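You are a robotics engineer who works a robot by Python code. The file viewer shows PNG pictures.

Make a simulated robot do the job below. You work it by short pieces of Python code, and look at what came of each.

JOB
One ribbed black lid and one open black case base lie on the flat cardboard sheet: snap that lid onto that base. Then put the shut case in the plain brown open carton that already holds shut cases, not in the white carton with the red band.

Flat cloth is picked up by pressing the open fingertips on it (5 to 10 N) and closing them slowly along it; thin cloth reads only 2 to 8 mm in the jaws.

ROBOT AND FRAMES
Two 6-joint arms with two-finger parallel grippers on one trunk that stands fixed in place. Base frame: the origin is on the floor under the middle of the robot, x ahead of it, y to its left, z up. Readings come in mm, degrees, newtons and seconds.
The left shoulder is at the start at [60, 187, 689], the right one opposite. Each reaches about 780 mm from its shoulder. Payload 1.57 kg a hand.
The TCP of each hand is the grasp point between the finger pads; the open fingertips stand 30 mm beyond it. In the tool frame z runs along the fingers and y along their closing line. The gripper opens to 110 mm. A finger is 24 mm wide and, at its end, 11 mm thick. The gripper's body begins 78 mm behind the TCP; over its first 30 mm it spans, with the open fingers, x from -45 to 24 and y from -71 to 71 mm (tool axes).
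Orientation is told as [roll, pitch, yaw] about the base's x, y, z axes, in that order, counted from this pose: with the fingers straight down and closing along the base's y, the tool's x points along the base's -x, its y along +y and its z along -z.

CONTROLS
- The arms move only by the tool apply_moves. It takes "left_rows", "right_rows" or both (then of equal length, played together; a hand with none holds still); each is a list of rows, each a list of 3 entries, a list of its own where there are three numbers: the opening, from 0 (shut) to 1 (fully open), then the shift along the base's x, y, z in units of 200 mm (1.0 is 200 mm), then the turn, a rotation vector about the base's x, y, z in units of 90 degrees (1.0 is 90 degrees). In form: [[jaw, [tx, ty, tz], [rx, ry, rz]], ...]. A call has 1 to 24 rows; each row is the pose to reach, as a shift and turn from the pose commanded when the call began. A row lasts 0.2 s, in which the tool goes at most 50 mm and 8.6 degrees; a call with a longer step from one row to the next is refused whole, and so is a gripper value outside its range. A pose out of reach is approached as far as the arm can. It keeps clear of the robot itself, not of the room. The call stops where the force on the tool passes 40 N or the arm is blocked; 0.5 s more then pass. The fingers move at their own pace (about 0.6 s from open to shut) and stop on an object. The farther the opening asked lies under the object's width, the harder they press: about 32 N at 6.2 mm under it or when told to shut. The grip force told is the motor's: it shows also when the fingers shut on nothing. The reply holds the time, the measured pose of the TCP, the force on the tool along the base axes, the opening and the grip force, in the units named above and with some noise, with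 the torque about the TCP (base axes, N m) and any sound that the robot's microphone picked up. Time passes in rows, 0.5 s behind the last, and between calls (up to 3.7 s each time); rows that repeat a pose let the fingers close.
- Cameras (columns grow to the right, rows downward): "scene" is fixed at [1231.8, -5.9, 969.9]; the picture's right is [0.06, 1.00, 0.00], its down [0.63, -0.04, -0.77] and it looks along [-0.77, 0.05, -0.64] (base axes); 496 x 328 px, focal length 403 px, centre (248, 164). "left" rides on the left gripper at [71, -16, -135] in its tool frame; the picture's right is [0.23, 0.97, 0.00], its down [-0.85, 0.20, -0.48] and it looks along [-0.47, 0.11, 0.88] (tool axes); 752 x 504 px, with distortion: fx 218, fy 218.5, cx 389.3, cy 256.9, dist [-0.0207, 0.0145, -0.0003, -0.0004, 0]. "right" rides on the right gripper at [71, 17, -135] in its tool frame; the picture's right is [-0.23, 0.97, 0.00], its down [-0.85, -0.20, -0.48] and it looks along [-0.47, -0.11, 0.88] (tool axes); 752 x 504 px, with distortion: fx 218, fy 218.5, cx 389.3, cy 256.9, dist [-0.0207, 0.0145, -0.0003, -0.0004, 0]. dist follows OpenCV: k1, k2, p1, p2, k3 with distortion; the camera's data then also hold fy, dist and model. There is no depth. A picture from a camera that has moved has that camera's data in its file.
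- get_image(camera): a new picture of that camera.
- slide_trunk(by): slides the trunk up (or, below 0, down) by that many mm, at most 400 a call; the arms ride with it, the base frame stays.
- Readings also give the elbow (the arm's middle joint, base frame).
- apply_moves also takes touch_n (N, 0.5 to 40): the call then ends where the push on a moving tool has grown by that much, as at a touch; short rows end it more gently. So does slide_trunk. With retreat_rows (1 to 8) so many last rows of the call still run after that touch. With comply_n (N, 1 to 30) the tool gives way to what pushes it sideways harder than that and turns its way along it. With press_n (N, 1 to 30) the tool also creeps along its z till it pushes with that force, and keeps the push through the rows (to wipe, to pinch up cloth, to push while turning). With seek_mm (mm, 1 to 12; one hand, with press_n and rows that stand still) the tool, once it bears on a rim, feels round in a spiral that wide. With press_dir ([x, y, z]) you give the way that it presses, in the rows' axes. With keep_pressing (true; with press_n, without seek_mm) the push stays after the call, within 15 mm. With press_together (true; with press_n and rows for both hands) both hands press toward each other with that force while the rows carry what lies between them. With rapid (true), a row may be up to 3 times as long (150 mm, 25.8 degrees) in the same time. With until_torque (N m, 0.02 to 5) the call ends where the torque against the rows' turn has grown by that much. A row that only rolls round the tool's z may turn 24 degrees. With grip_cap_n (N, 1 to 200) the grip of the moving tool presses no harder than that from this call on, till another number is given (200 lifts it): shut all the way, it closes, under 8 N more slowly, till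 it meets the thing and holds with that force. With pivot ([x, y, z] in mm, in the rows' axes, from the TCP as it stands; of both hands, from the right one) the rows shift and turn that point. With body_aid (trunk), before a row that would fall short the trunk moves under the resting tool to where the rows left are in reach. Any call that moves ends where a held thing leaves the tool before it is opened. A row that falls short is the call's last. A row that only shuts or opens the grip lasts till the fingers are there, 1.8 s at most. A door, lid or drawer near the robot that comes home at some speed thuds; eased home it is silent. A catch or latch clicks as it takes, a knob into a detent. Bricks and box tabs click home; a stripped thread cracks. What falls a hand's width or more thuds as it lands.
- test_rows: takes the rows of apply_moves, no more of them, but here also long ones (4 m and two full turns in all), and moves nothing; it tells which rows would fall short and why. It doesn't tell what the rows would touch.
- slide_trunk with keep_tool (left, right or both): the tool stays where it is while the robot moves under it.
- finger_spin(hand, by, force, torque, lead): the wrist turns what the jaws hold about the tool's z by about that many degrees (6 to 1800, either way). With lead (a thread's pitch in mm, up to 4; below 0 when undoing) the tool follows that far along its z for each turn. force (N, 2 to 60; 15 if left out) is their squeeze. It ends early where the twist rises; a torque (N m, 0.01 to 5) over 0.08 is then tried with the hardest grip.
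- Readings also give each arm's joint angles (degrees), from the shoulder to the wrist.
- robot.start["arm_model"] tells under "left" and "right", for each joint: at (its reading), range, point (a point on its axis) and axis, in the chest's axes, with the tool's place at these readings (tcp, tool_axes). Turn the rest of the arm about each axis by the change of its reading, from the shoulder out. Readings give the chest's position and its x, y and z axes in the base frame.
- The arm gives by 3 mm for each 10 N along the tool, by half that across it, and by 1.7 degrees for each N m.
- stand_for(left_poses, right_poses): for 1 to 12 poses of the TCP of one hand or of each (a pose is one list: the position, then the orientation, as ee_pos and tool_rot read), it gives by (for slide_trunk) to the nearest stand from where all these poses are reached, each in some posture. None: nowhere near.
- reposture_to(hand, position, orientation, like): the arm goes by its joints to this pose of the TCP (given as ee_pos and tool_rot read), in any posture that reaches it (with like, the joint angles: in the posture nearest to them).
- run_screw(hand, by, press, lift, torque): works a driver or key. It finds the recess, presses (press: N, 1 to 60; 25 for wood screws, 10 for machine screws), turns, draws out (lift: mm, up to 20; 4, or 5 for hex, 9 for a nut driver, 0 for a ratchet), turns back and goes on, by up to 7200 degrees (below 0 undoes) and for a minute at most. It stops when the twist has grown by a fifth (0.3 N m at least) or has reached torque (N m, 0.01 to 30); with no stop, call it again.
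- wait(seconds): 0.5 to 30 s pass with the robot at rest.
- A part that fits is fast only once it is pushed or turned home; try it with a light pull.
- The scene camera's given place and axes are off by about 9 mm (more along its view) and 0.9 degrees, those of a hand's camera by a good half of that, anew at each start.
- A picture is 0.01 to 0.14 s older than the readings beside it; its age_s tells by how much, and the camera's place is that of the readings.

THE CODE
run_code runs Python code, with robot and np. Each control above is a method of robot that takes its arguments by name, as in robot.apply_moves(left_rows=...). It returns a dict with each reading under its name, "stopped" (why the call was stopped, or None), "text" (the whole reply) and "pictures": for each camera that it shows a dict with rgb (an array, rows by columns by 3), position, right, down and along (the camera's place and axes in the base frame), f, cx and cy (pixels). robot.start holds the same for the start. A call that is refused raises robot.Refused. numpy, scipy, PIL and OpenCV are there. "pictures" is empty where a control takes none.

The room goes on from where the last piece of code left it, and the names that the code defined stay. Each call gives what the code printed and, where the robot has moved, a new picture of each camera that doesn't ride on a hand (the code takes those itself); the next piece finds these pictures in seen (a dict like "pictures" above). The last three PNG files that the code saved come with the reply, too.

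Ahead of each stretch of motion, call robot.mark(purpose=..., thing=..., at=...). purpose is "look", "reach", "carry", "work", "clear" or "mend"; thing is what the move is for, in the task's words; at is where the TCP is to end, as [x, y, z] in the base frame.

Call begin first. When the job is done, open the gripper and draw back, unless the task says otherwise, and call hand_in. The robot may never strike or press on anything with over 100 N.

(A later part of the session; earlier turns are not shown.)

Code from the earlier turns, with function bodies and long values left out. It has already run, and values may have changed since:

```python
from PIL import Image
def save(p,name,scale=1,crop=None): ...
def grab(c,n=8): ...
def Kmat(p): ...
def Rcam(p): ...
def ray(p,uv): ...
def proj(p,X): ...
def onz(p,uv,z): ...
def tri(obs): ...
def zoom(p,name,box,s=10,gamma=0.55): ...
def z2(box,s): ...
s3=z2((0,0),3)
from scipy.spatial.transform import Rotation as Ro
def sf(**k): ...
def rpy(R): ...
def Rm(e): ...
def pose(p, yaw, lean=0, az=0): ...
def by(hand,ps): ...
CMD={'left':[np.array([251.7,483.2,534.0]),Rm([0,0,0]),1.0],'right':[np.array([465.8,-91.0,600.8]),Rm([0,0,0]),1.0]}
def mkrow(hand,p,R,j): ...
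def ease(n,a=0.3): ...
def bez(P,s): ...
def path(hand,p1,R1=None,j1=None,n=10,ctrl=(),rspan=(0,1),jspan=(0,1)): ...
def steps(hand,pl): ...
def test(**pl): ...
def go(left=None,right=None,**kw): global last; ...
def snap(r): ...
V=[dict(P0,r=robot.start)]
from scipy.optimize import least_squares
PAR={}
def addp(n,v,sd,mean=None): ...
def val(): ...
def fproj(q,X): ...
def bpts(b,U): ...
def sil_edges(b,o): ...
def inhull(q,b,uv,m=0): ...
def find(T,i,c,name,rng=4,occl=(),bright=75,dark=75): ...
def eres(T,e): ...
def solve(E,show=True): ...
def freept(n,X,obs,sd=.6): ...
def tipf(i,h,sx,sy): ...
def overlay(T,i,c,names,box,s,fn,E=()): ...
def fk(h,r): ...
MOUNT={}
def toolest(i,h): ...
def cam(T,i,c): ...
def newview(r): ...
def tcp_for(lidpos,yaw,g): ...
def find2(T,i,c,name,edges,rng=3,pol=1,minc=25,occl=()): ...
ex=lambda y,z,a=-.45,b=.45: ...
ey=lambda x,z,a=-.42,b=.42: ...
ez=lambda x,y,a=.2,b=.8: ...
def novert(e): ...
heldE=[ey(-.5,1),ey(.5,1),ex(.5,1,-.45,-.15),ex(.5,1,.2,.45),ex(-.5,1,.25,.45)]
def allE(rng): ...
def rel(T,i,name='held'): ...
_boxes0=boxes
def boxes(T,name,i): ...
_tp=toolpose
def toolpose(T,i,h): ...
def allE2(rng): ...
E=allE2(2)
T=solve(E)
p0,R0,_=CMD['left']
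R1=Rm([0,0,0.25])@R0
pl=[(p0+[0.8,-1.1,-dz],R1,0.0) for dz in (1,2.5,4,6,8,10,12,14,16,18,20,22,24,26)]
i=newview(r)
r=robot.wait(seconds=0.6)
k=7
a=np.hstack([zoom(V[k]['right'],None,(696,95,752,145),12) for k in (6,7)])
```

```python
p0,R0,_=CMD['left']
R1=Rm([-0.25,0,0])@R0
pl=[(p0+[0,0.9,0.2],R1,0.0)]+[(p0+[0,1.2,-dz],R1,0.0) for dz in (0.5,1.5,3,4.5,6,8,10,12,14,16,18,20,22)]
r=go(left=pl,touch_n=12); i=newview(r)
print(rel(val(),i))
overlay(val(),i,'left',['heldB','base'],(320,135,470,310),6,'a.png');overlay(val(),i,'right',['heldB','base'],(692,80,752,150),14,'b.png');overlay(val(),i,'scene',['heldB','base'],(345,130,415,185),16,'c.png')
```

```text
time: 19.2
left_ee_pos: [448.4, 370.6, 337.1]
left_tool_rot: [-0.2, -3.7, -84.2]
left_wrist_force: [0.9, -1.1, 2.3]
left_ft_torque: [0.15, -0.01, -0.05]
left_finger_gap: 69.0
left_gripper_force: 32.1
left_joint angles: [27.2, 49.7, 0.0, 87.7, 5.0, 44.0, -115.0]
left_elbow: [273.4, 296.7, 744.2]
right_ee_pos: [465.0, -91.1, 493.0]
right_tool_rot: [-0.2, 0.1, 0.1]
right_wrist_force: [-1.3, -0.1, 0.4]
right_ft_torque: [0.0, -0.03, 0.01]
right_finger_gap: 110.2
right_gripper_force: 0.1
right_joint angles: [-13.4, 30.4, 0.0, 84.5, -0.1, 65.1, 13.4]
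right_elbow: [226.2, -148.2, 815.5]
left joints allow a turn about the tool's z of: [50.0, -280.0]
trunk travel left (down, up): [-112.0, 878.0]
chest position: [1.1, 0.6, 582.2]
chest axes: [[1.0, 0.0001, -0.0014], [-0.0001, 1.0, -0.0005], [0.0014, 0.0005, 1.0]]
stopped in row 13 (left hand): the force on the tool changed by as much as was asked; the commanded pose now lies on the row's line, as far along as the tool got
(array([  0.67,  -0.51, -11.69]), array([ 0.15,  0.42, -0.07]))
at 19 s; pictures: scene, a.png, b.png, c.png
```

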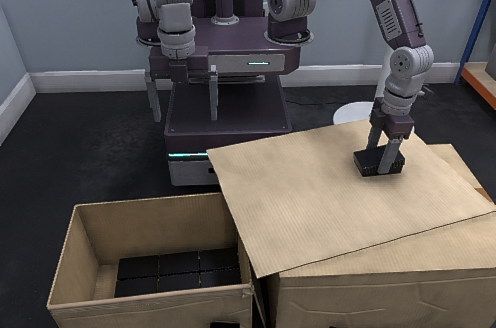

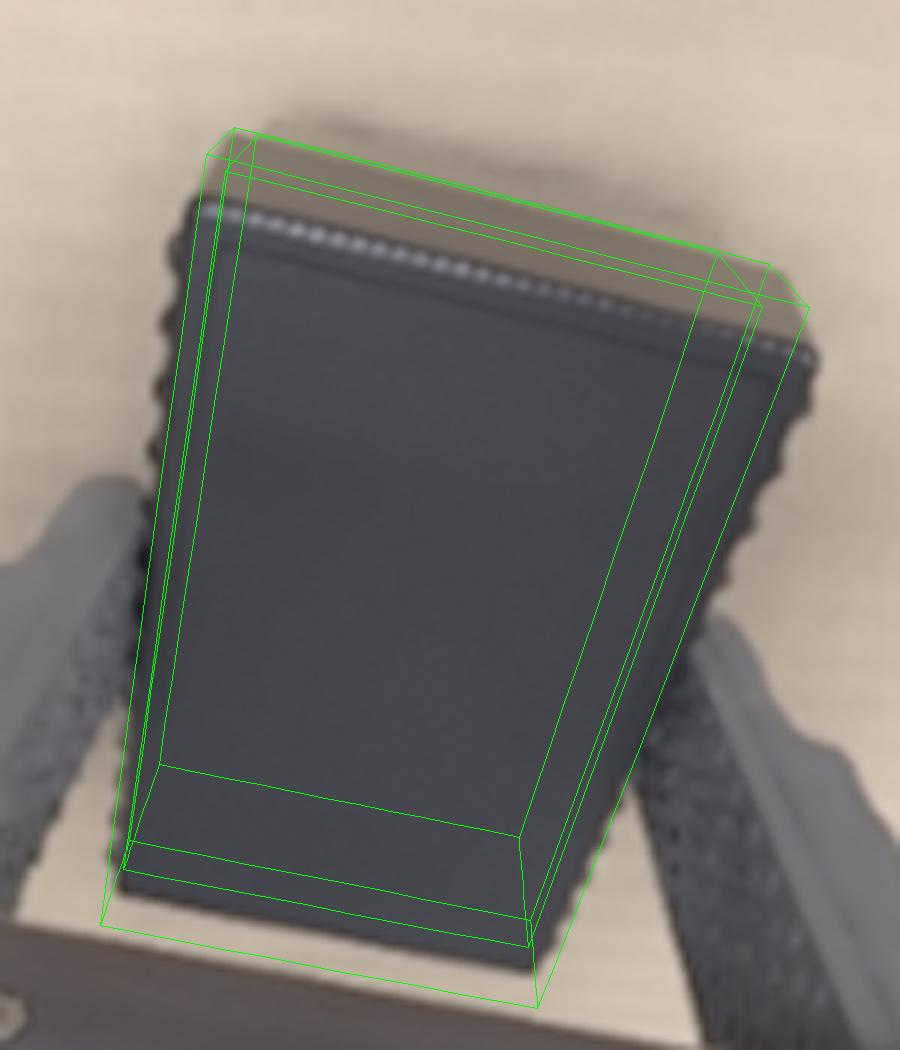

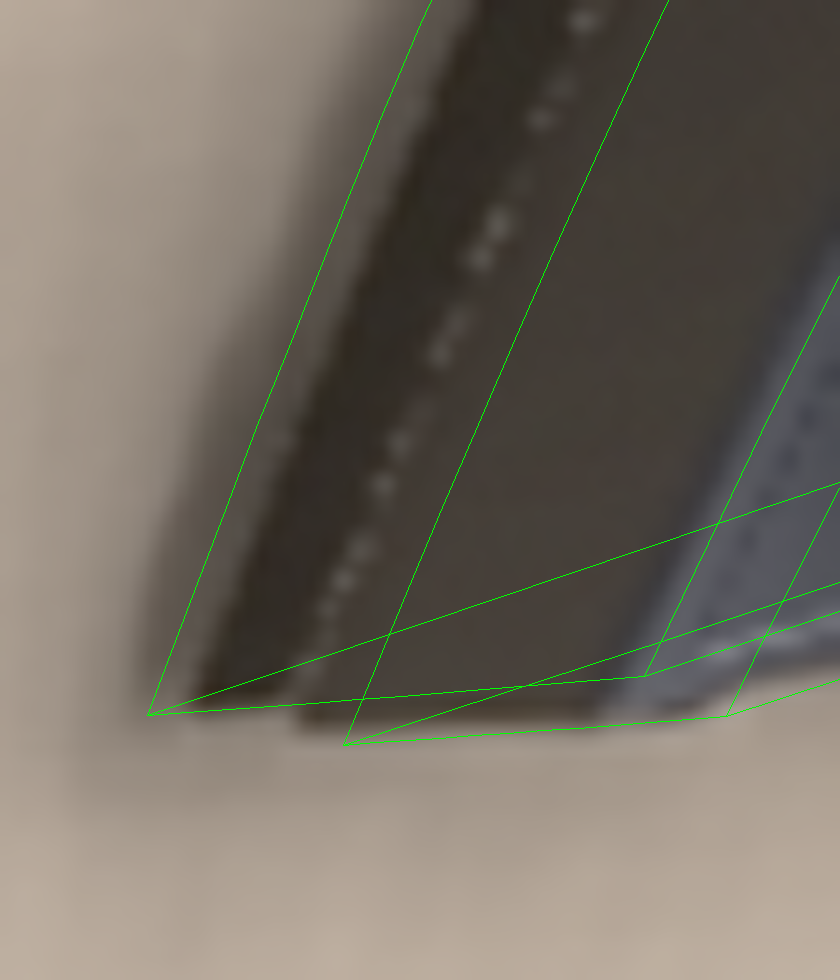

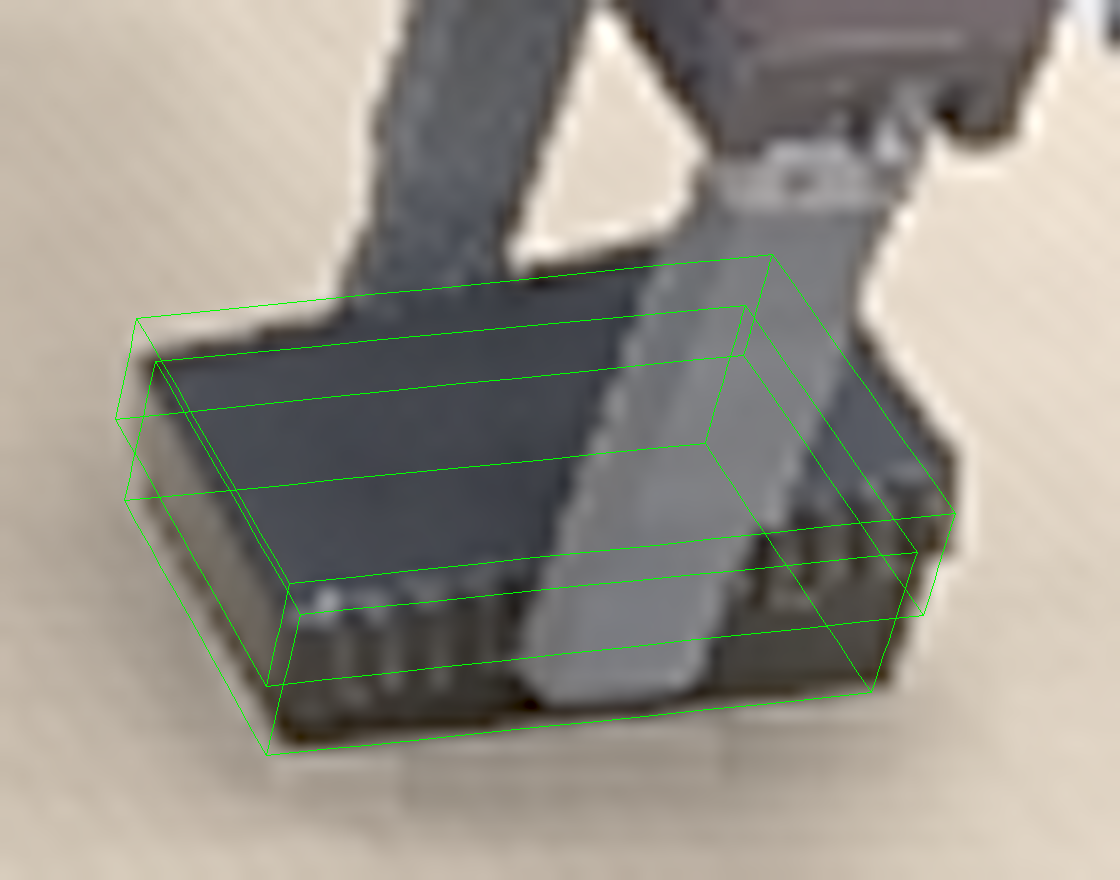

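```python
T=val()
_boxes1=boxes
def boxes(T,name,i):
    if name.startswith('base') and name!='base': return np.r_[T[name][:2],T['zs']],Rm([0,0,T[name][2]]),T['baseD']
    return _boxes1(T,name,i)
def toolpose(T,i,h): return _tp(T,5 if (h=='right' and 5<=i<=RLAST) else i,h)
RLAST=50
def solve_some(keys,E):
    T0=val();sz=np.cumsum([0]+[len(PAR[k][0]) for k in keys])
    un=lambda x:dict(T0,**{k:x[sz[j]:sz[j+1]] for j,k in enumerate(keys)})
    mu=np.concatenate([PAR[k][1] for k in keys]);sd=np.concatenate([PAR[k][2] for k in keys])
    rob=lambda r:np.sign(r)*np.sqrt(2*(np.sqrt(1+r*r)-1))
    def f(x):
        T=un(x);return np.concatenate([(x-mu)/sd]+[rob(eres(T,e)/0.3)*0.4 for e in E if len(e['U'])])
    o=least_squares(f,np.concatenate([PAR[k][0] for k in keys]),x_scale='jac',max_nfev=30)
    T=un(o.x);er=un(np.sqrt(np.diag(np.linalg.inv(o.jac.T@o.jac))))
    for k in keys: PAR[k][0]=T[k];print(k,T[k],'+-',er[k])
    print([(e['c'],e['name'],len(e['U']),round(float(np.median(np.abs(eres(T,e)))),2)) for e in E if len(e['U'])])
    return T
g=T['held'].copy();g[4]+=9.5;g[0]-=1.9
addp('held2',g,[3,.2,2,.15,4,.15]);addp('base2',T['base']+[0.5,3,0],[3,3,1])
def E8(i,hn,bn,rng):
    T=val()
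    return [find2(T,i,'left',hn,heldE+[ex(-.5,1,-.45,-.15)],rng+1,minc=12),
     find2(T,i,'right',bn,[ez(-.5,-.5,.04,.12)],rng,minc=8),find2(T,i,'right',bn,[ey(-.5,0,-.45,.3)],rng,minc=5),
     find2(T,i,'right',hn+'B',[ez(.5,.5,.15,.8)],rng,minc=15),find2(T,i,'right',hn+'B',[ey(.5,0,-.3,.45)],rng,pol=-1,minc=5),
     find2(T,i,'scene',hn,[ex(-.5,1,.2,.45),ex(-.5,1,-.27,-.15),ey(-.5,1,0.1,.45)],2),find2(T,i,'scene',hn+'B',[ez(.5,-.5),ez(-.5,.5)],2),
     find2(T,i,'scene',bn,[ez(.5,-.5,.1,.6),ex(-.5,0)],2)]
for rng in (4,2): E=E8(8,'held2','base2',rng);T=solve_some(['held2','base2','v8left'],E)
def rel(T,i,name='held',bn='base'):
    h=boxes(T,name,i);b=boxes(T,bn,i);e=rpy(h[1])
    return h[0]-b[0]-[0,0,b[2][2]],np.array([e[0],e[1],e[2]+180-T[bn][2]])
print(rel(T,8,'held2','base2'))
b=boxes(T,'base2',8);print((bpts(boxes(T,'held2',8),[[-.5,0,0],[.5,0,0],[-.5,0,1],[.5,0,1]])-b[0])@b[1],b[2])
i=8
overlay(T,i,'left',['held2B','base2'],(320,135,470,310),6,'a.png',E);overlay(T,i,'right',['held2B','base2'],(692,60,752,150),12,'b.png',E);overlay(T,i,'scene',['held2B','base2'],(345,130,415,185),16,'c.png',E)
```

```text
held2 [ -5.16  -0.19 -31.67   0.17  13.41  -0.  ] +- [0.16 0.09 0.29 0.14 0.18 0.1 ]
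base2 [447.87 374.54  95.8 ] +- [0.43 0.15 0.43]
v8left [-0.19  0.28 -0.51  0.01  0.02 -0.02] +- [0.28 0.44 0.4  0.1  0.1  0.1 ]
[('left', 'held2', 192, 0.44), ('right', 'base2', 2, 0.12), ('right', 'base2', 37, 0.1), ('right', 'held2B', 10, 0.11), ('right', 'held2B', 37, 0.19), ('scene', 'held2', 16, 0.19), ('scene', 'held2B', 4, 0.35), ('scene', 'base2', 29, 0.1)]
held2 [ -5.28  -0.18 -31.69   0.23  13.22  -0.13] +- [0.15 0.09 0.29 0.14 0.18 0.1 ]
base2 [447.86 374.56  95.8 ] +- [0.44 0.15 0.44]
v8left [-0.12  0.12 -0.57  0.01  0.01 -0.01] +- [0.28 0.43 0.4  0.1  0.1  0.1 ]
[('left', 'held2', 174, 0.2), ('right', 'base2', 2, 0.15), ('right', 'base2', 37, 0.05), ('right', 'held2B', 10, 0.05), ('right', 'held2B', 37, 0.19), ('scene', 'held2', 15, 0.14), ('scene', 'held2B', 4, 0.32), ('scene', 'base2', 29, 0.13)]
(array([ -0.42,  -0.59, -10.66]), array([ 0.13,  9.5 , -0.17]))
[[ 52.03   0.33  26.93]
 [-53.11   0.64   9.32]
 [ 48.64   0.38  47.18]
 [-56.5    0.69  29.58]] [99.64 62.78 28.78]
at 19 s; pictures: a.png, b.png, c.png
```

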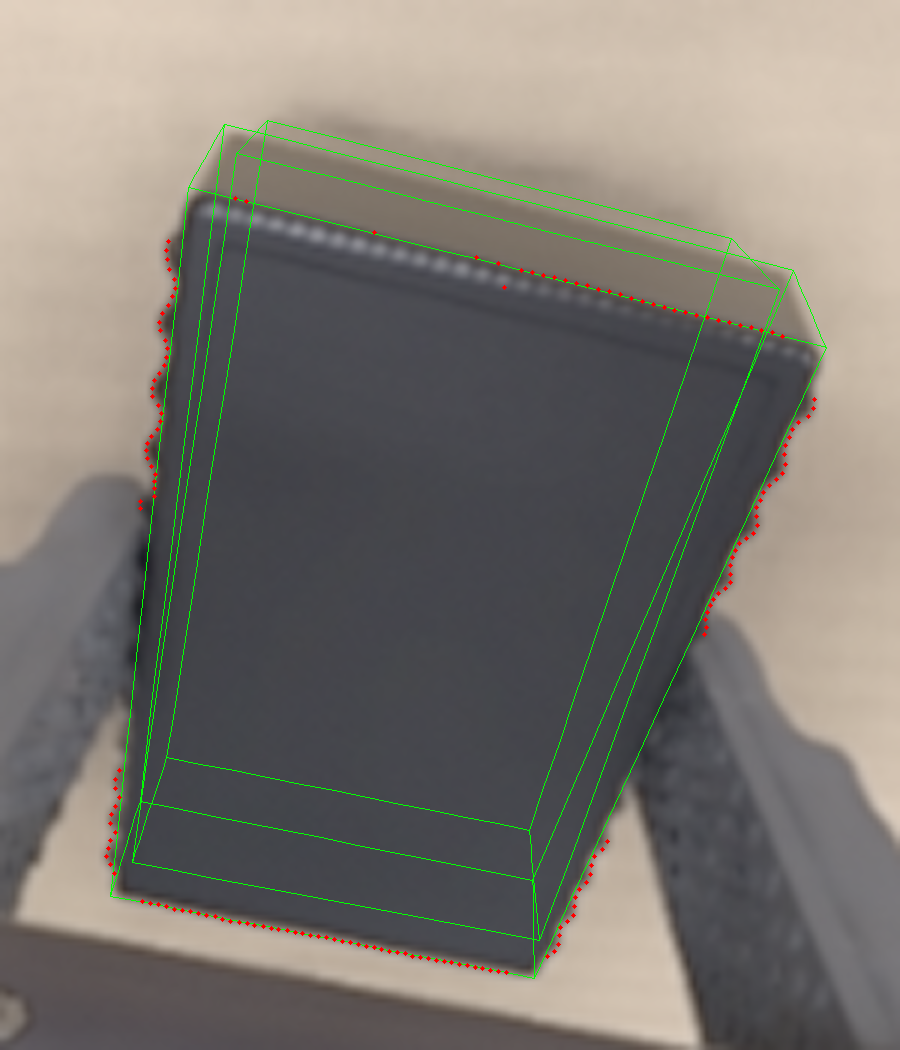

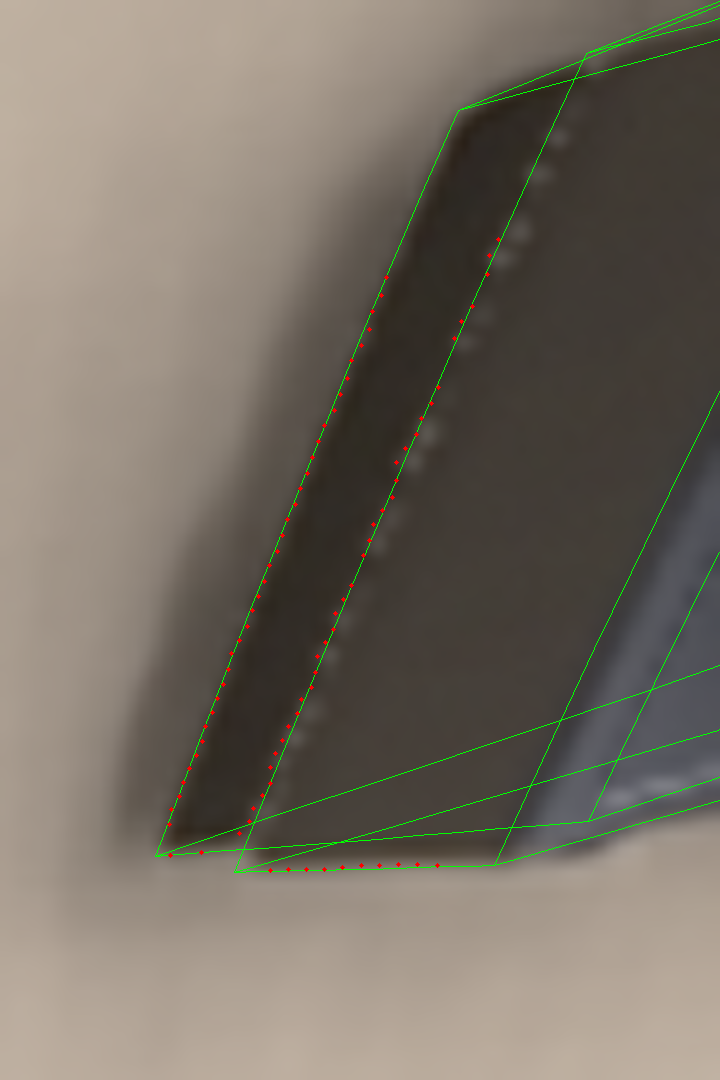

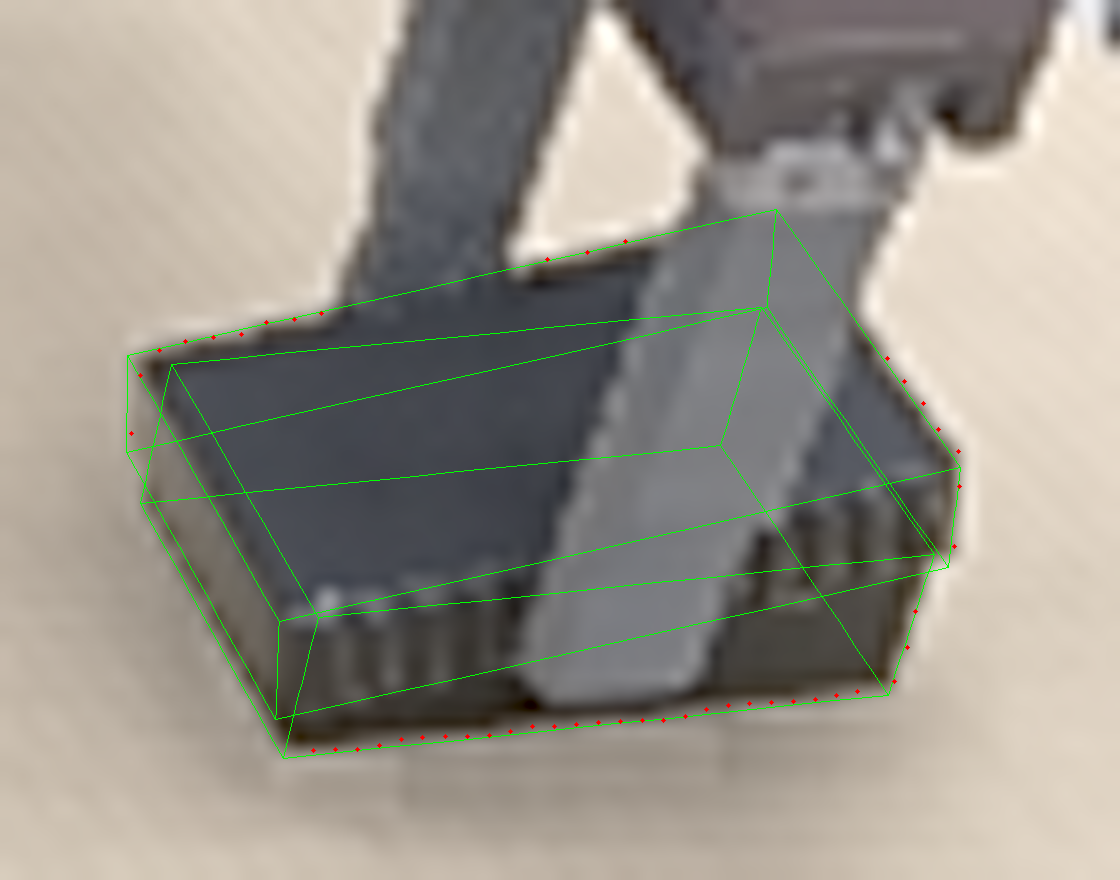

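```python
p0,R0,_=CMD['left']; g=T['held2']
u=Rm([0,0,T['base2'][2]])[:,0]; ax=np.cross(u,[0,0,1])  # +rotation about ax raises the +u end
c0=p0+R0@g[:3]
def lidway(dy,h,t):
    R=Ro.from_rotvec(ax*np.radians(t-9.4)).as_matrix()@R0
    return (c0+u*dy+[0,0,h+8.8]-R@g[:3],R,0.0)
W=[(0.3,-6,8.3),(0.8,-3.4,6.5),(1.6,-1.7,4.9),(2.6,-1.3,4.2),(3.3,-1.8,3.6),(3.8,-2.4,3.0),(4.3,-3.0,2.4),(4.7,-3.7,1.7),(5.0,-4.7,0.9),(5.0,-6,0),(4.8,-7.5,0)]
pl=[lidway(*w) for w in W]
print(rpy(pl[-1][1]@Rm(g[3:])),pl[-1][0]);test(left=pl)
robot.mark(purpose='mend',thing='ribbed black lid cocked on the case base',at=[float(v) for v in pl[-1][0]])
r=go(left=pl,touch_n=12); i=newview(r)
addp('base3',T['base2']+[-0.3,3,0],[3,3,1])
print(rel(val(),i,'held2','base3'))
overlay(val(),i,'left',['held2B','base3'],(320,135,470,310),6,'a.png');overlay(val(),i,'right',['held2B','base3'],(692,80,752,150),14,'b.png');overlay(val(),i,'scene',['held2B','base3'],(345,130,415,185),16,'c.png')
```

```text
[  0.07   0.12 -84.37] [447.38 380.61 338.5 ]
left steps (np.float64(3.0625595910326826), np.float64(1.8000000000000014))
every row is in reach
time: 21.7
left_ee_pos: [446.5, 380.7, 339.1]
left_tool_rot: [-0.3, -13.7, -83.9]
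left_wrist_force: [0.6, -0.2, -0.4]
left_ft_torque: [-0.03, 0.06, 0.01]
left_finger_gap: 69.0
left_gripper_force: 31.9
left_joint angles: [33.2, 53.5, 0.0, 80.3, 15.0, 53.5, -126.8]
left_elbow: [271.5, 325.6, 729.0]
right_ee_pos: [465.0, -91.1, 492.9]
right_tool_rot: [-0.2, 0.1, 0.1]
right_wrist_force: [0.6, 0.6, -0.1]
right_ft_torque: [0.0, 0.0, 0.01]
right_finger_gap: 110.2
right_gripper_force: 0.1
right_joint angles: [-13.4, 30.4, 0.0, 84.6, -0.1, 65.1, 13.4]
right_elbow: [226.2, -148.2, 815.5]
left joints allow a turn about the tool's z of: [40.0, -300.0]
trunk travel left (down, up): [-112.0, 878.0]
chest position: [1.2, 0.8, 582.3]
chest axes: [[1.0, 0.0, -0.0016], [0.0, 1.0, -0.001], [0.0016, 0.001, 1.0]]
(array([-1.58,  0.16, -8.27]), array([ 0.08, -0.37,  0.18]))
at 22 s; pictures: scene, a.png, b.png, c.png
```

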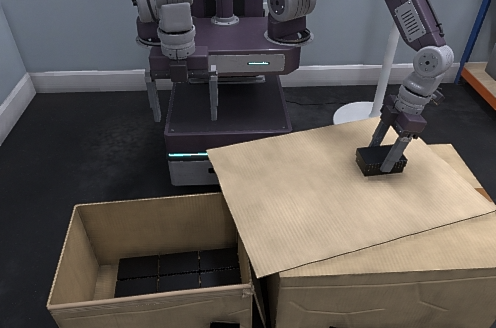

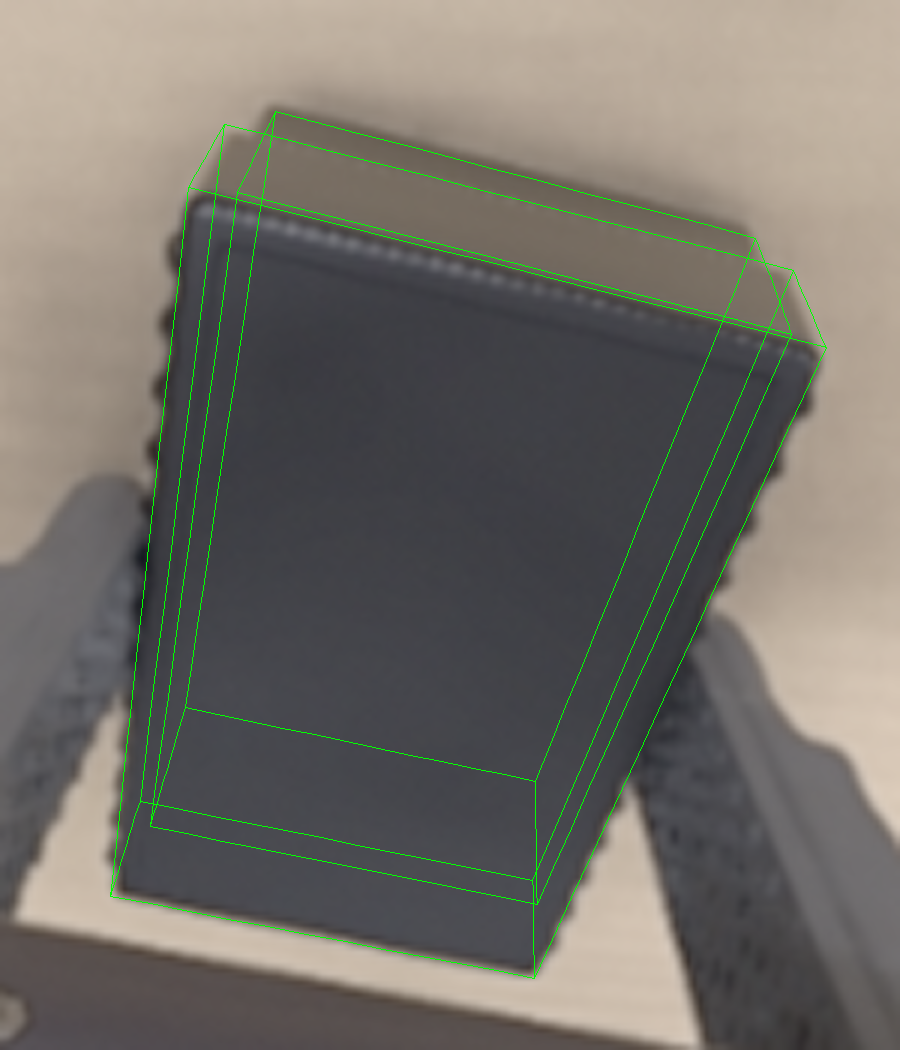

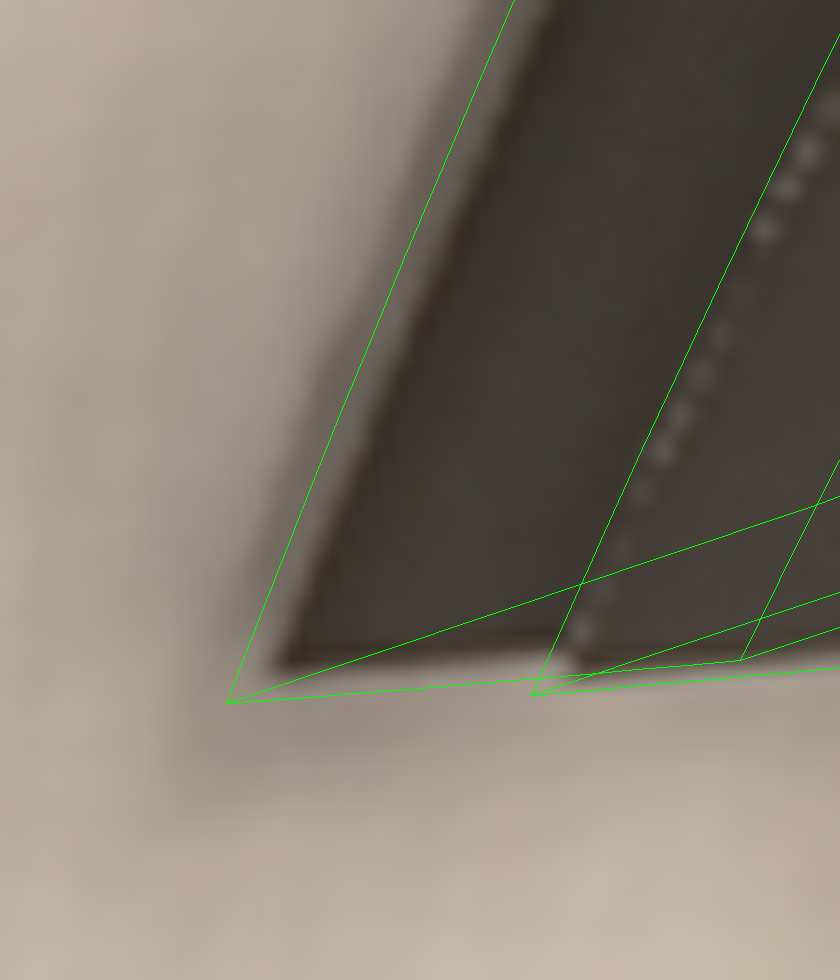

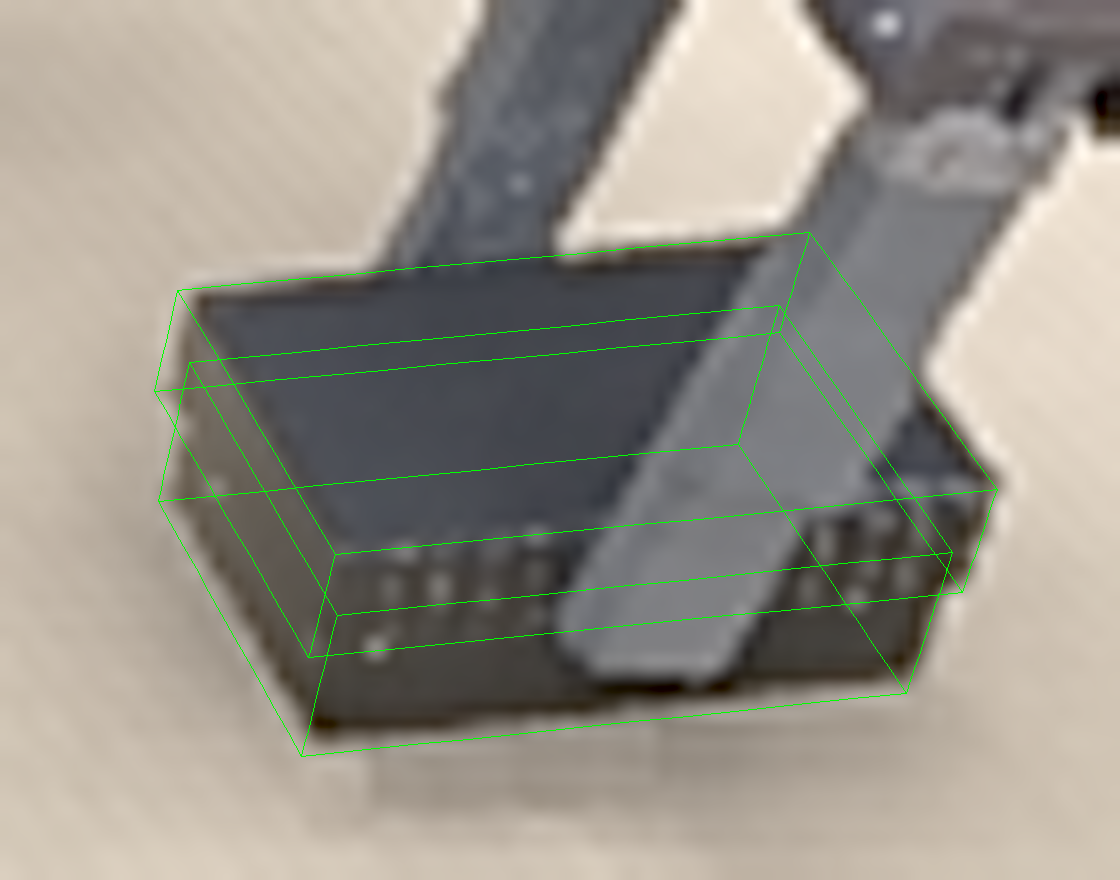

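```python
p0,R0,_=CMD['left']
robot.mark(purpose='work',thing='ribbed black lid: press home on the case base',at=[447,380.5,328])
pl=[(p0+[0,-0.3,-dz],R0,0.0) for dz in (2,4,6,7.5,9,10.5,12,13.5,15,16.5,18)]
r=go(left=pl,touch_n=10); i=newview(r)
print(rel(val(),i,'held2','base3'))
overlay(val(),i,'left',['held2B'],(320,135,470,310),6,'a.png');overlay(val(),i,'right',['held2B'],(692,80,752,150),14,'b.png');overlay(val(),i,'scene',['held2B'],(345,130,415,185),16,'c.png')
```

```text
time: 24.3
left_ee_pos: [447.1, 379.4, 328.6]
left_tool_rot: [-0.2, -13.7, -83.9]
left_wrist_force: [-0.4, -0.1, 1.7]
left_ft_torque: [-0.03, -0.03, 0.0]
left_finger_gap: 69.0
left_gripper_force: 31.8
left_joint angles: [33.2, 55.1, 0.0, 79.8, 15.2, 52.3, -127.1]
left_elbow: [274.2, 326.4, 723.9]
right_ee_pos: [465.0, -91.1, 492.9]
right_tool_rot: [-0.2, 0.1, 0.1]
right_wrist_force: [0.3, 0.1, -0.7]
right_ft_torque: [0.0, 0.02, 0.03]
right_finger_gap: 110.2
right_gripper_force: 0.0
right_joint angles: [-13.4, 30.4, 0.0, 84.5, -0.1, 65.1, 13.4]
right_elbow: [226.2, -148.2, 815.5]
left joints allow a turn about the tool's z of: [40.0, -300.0]
trunk travel left (down, up): [-112.0, 878.0]
chest position: [1.2, 0.7, 582.2]
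chest axes: [[1.0, 0.0, -0.0015], [0.0, 1.0, -0.0009], [0.0015, 0.0009, 1.0]]
heard: snap
stopped in row 10 (left hand): the force on the tool changed by as much as was asked; the commanded pose now lies on the row's line, as far along as the tool got
(array([ -0.58,   0.32, -19.06]), array([ 0.15, -0.34,  0.2 ]))
at 24 s; pictures: scene, a.png, b.png, c.png
```

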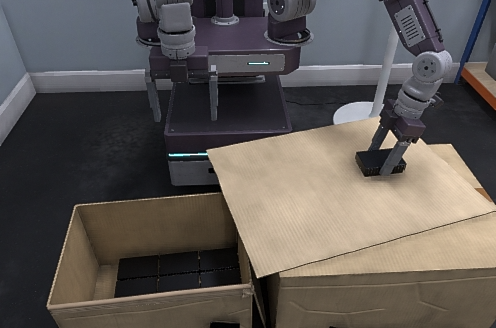

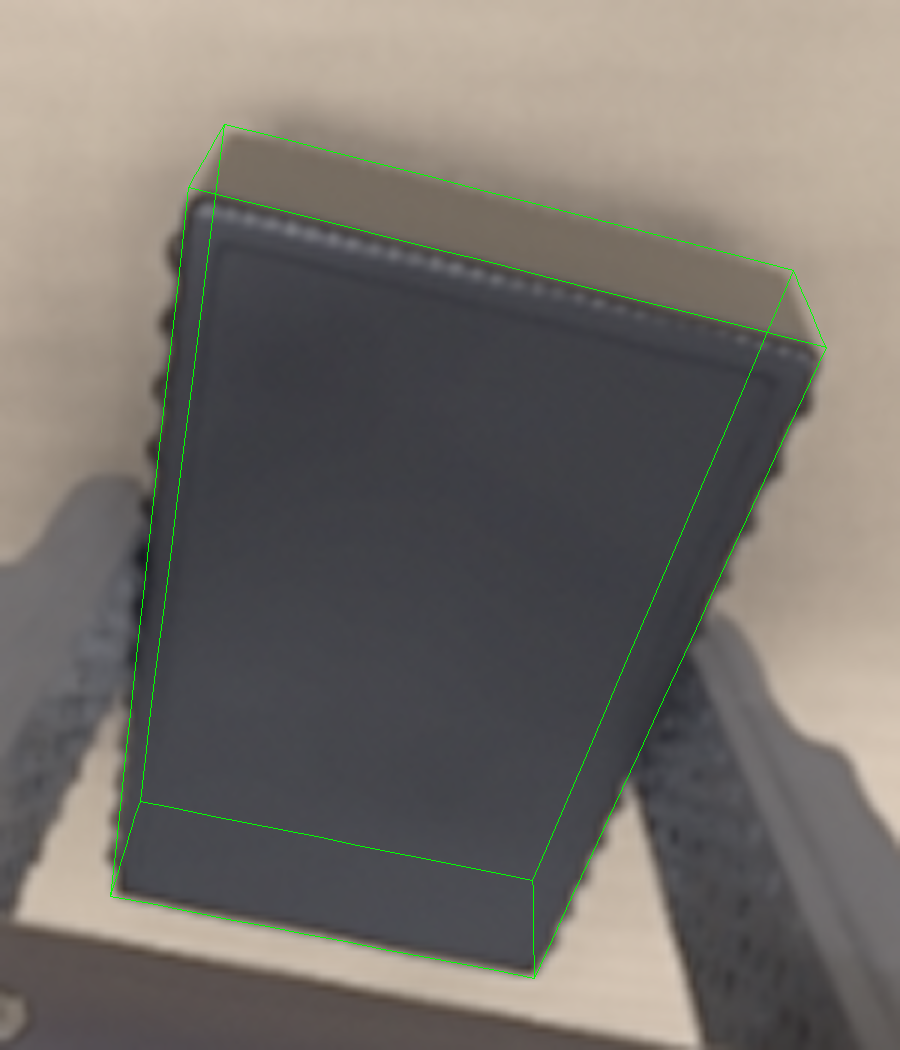

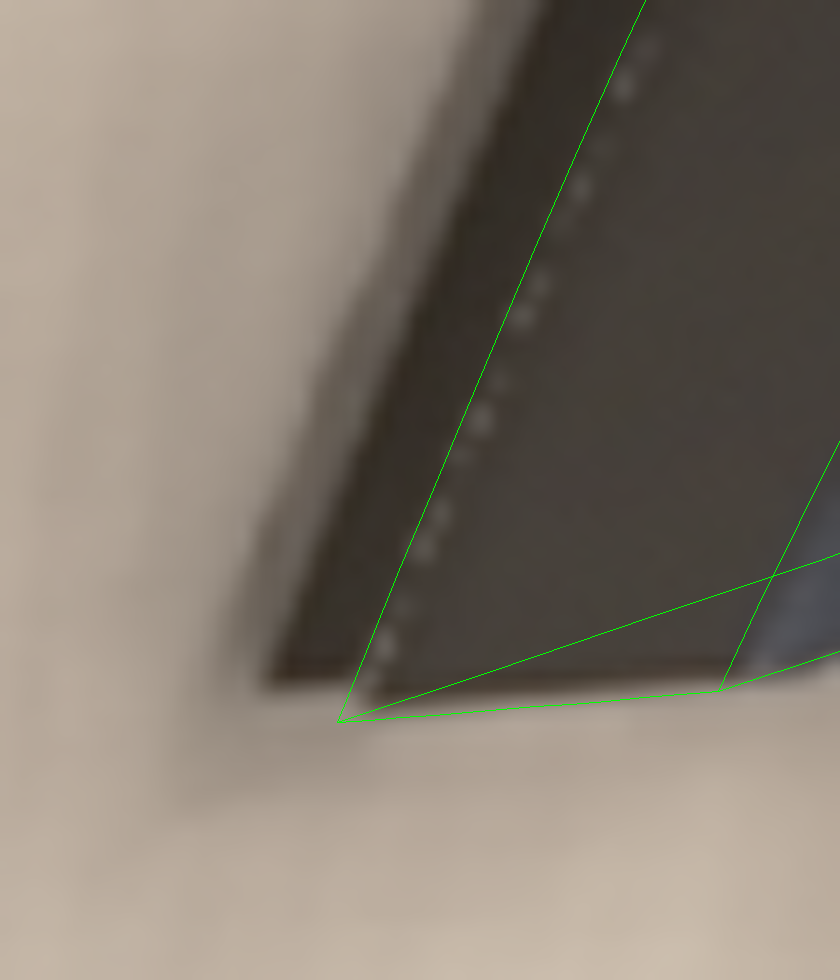

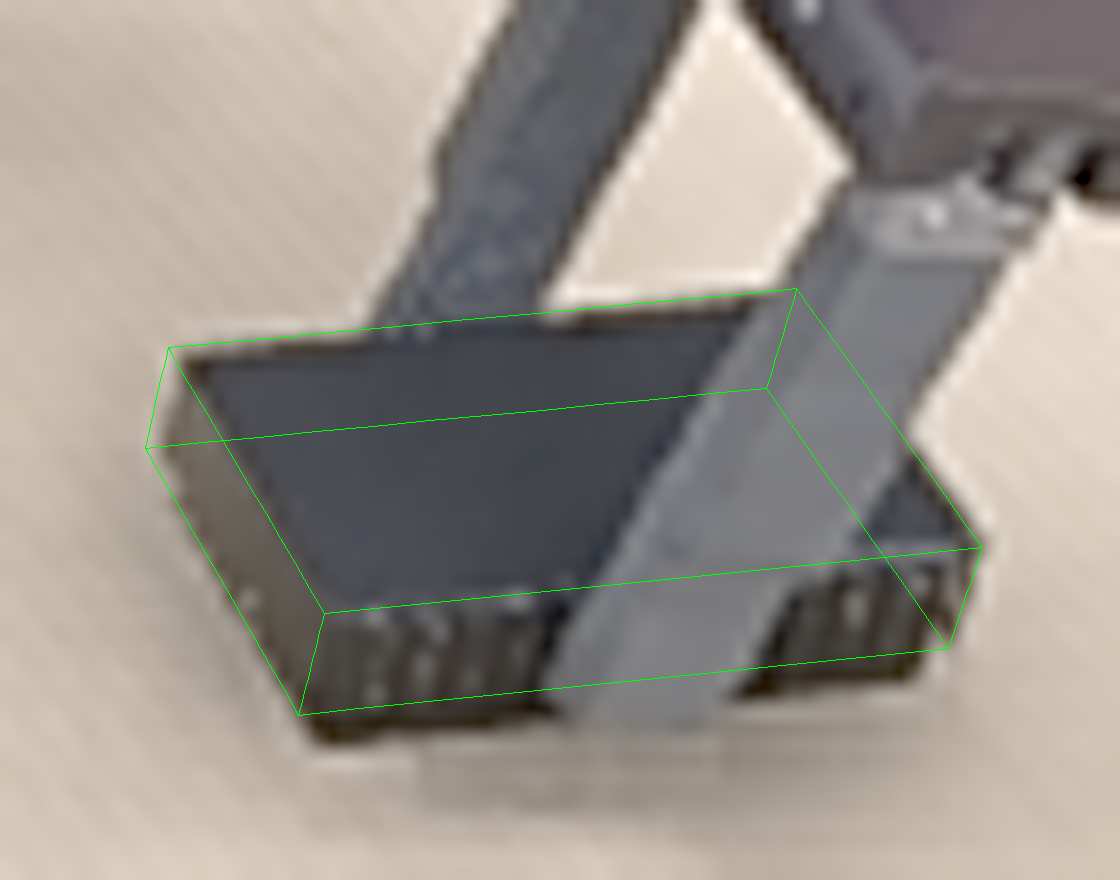

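```python
p0,R0,_=CMD['left']
pl=[(p0+[0,0,-dz],R0,0.0) for dz in (2,4,5.5,7,8.5)]
r=go(left=pl,touch_n=18); i=newview(r)
print(rel(val(),i,'held2','base3'))
overlay(val(),i,'left',['held2B'],(320,135,470,310),5,'a.png');overlay(val(),i,'scene',['held2B'],(345,130,415,185),14,'c.png')
```

```text
time: 25.8
left_ee_pos: [448.8, 381.3, 329.0]
left_tool_rot: [-0.2, -13.7, -83.9]
left_wrist_force: [-0.3, -0.3, 5.4]
left_ft_torque: [-0.01, 0.02, -0.01]
left_finger_gap: 69.0
left_gripper_force: 31.7
left_joint angles: [33.2, 55.3, 0.0, 79.5, 15.2, 52.5, -127.1]
left_elbow: [270.5, 326.7, 720.4]
right_ee_pos: [465.0, -91.2, 493.0]
right_tool_rot: [-0.2, 0.1, 0.1]
right_wrist_force: [0.1, 0.1, -0.9]
right_ft_torque: [0.06, -0.03, -0.01]
right_finger_gap: 110.2
right_gripper_force: 0.1
right_joint angles: [-13.4, 30.4, 0.0, 84.5, -0.1, 65.1, 13.4]
right_elbow: [229.5, -146.8, 815.3]
left joints allow a turn about the tool's z of: [40.0, -300.0]
trunk travel left (down, up): [-113.0, 877.0]
chest position: [1.0, 0.6, 582.1]
chest axes: [[1.0, 0.0001, -0.0012], [-0.0001, 1.0, -0.0007], [0.0012, 0.0007, 1.0]]
stopped in row 5 (left hand): the force on the tool changed by as much as was asked; the commanded pose now lies on the row's line, as far along as the tool got
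(array([  0.45,   0.78, -18.92]), array([ 0.11, -0.38,  0.21]))
at 26 s; pictures: scene, a.png, c.png
```

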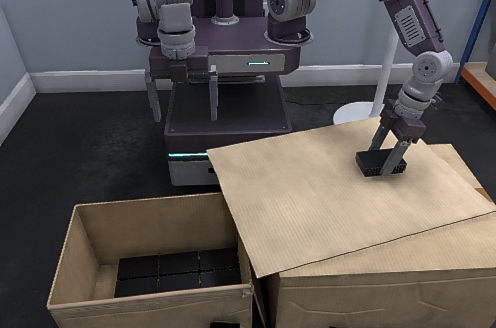

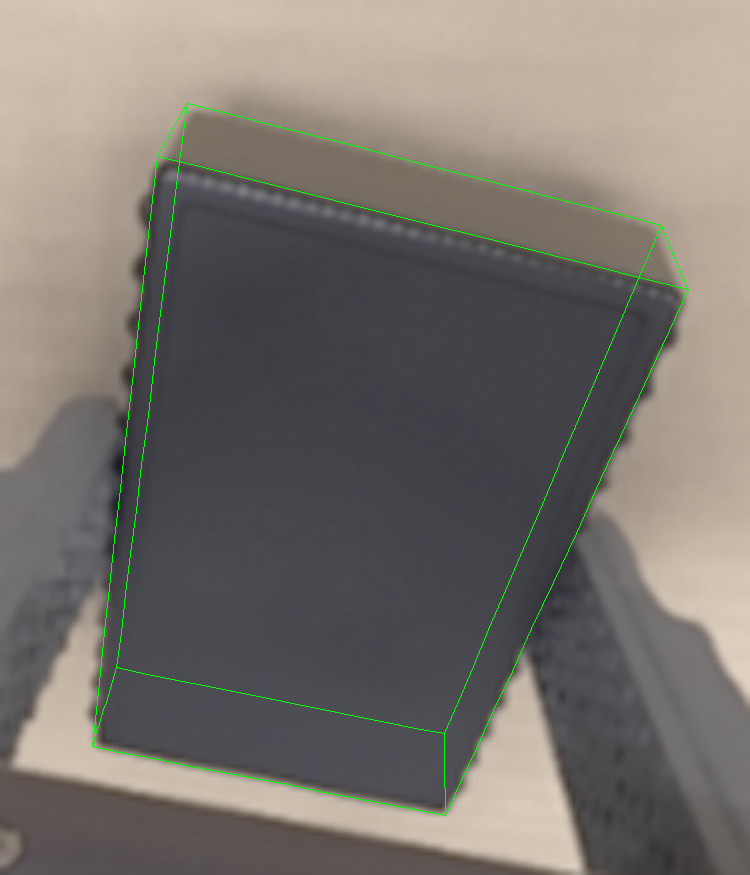

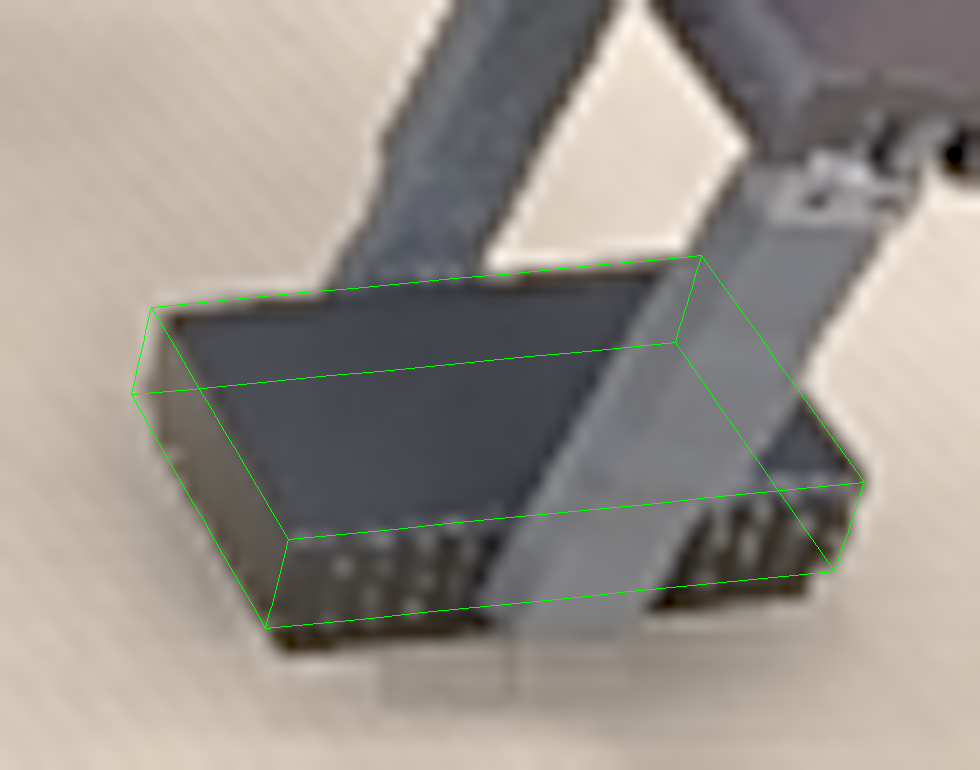

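```python
p0,R0,_=CMD['left']; ZSEAT=p0[2]
robot.mark(purpose='carry',thing='shut case (lift by the lid to check the snap)',at=[449,372,362])
pl=path('left',p0+[0,-10,34],None,0.0,n=4,ctrl=[p0+[0,0,22]])
r=go(left=pl); i=newview(r)
zoom(V[i]['scene'],'c.png',(335,40,475,190),7);zoom(V[i]['left'],'a.png',(320,135,470,310),5)
T=val();print(onz(cam(T,0,'scene'),[s3(838,831),s3(1480,803),s3(1355,432),s3(1281,436)],284))
```

```text
time: 27.0
left_ee_pos: [448.0, 368.6, 361.0]
left_tool_rot: [-0.3, -13.6, -83.9]
left_wrist_force: [-0.4, 0.0, -0.4]
left_ft_torque: [0.01, -0.01, 0.0]
left_finger_gap: 69.0
left_gripper_force: 31.7
left_joint angles: [32.0, 50.0, 0.0, 81.9, 14.8, 55.1, -125.0]
left_elbow: [263.5, 315.7, 741.7]
right_ee_pos: [465.0, -91.1, 493.0]
right_tool_rot: [-0.2, 0.1, 0.1]
right_wrist_force: [0.3, -0.1, -0.1]
right_ft_torque: [0.03, 0.0, 0.03]
right_finger_gap: 110.2
right_gripper_force: 0.0
right_joint angles: [-13.4, 30.4, 0.0, 84.5, -0.1, 65.1, 13.4]
right_elbow: [227.3, -146.2, 811.3]
left joints allow a turn about the tool's z of: [40.0, -290.0]
trunk travel left (down, up): [-113.0, 877.0]
chest position: [1.2, 0.7, 582.3]
chest axes: [[1.0, 0.0, -0.0016], [0.0, 1.0, -0.0009], [0.0016, 0.0009, 1.0]]
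[[759.62  89.02 284.  ]
 [759.88 516.55 284.  ]
 [356.85 612.42 284.  ]
 [359.53 541.88 284.  ]]
at 27 s; pictures: scene, c.png, a.png
```

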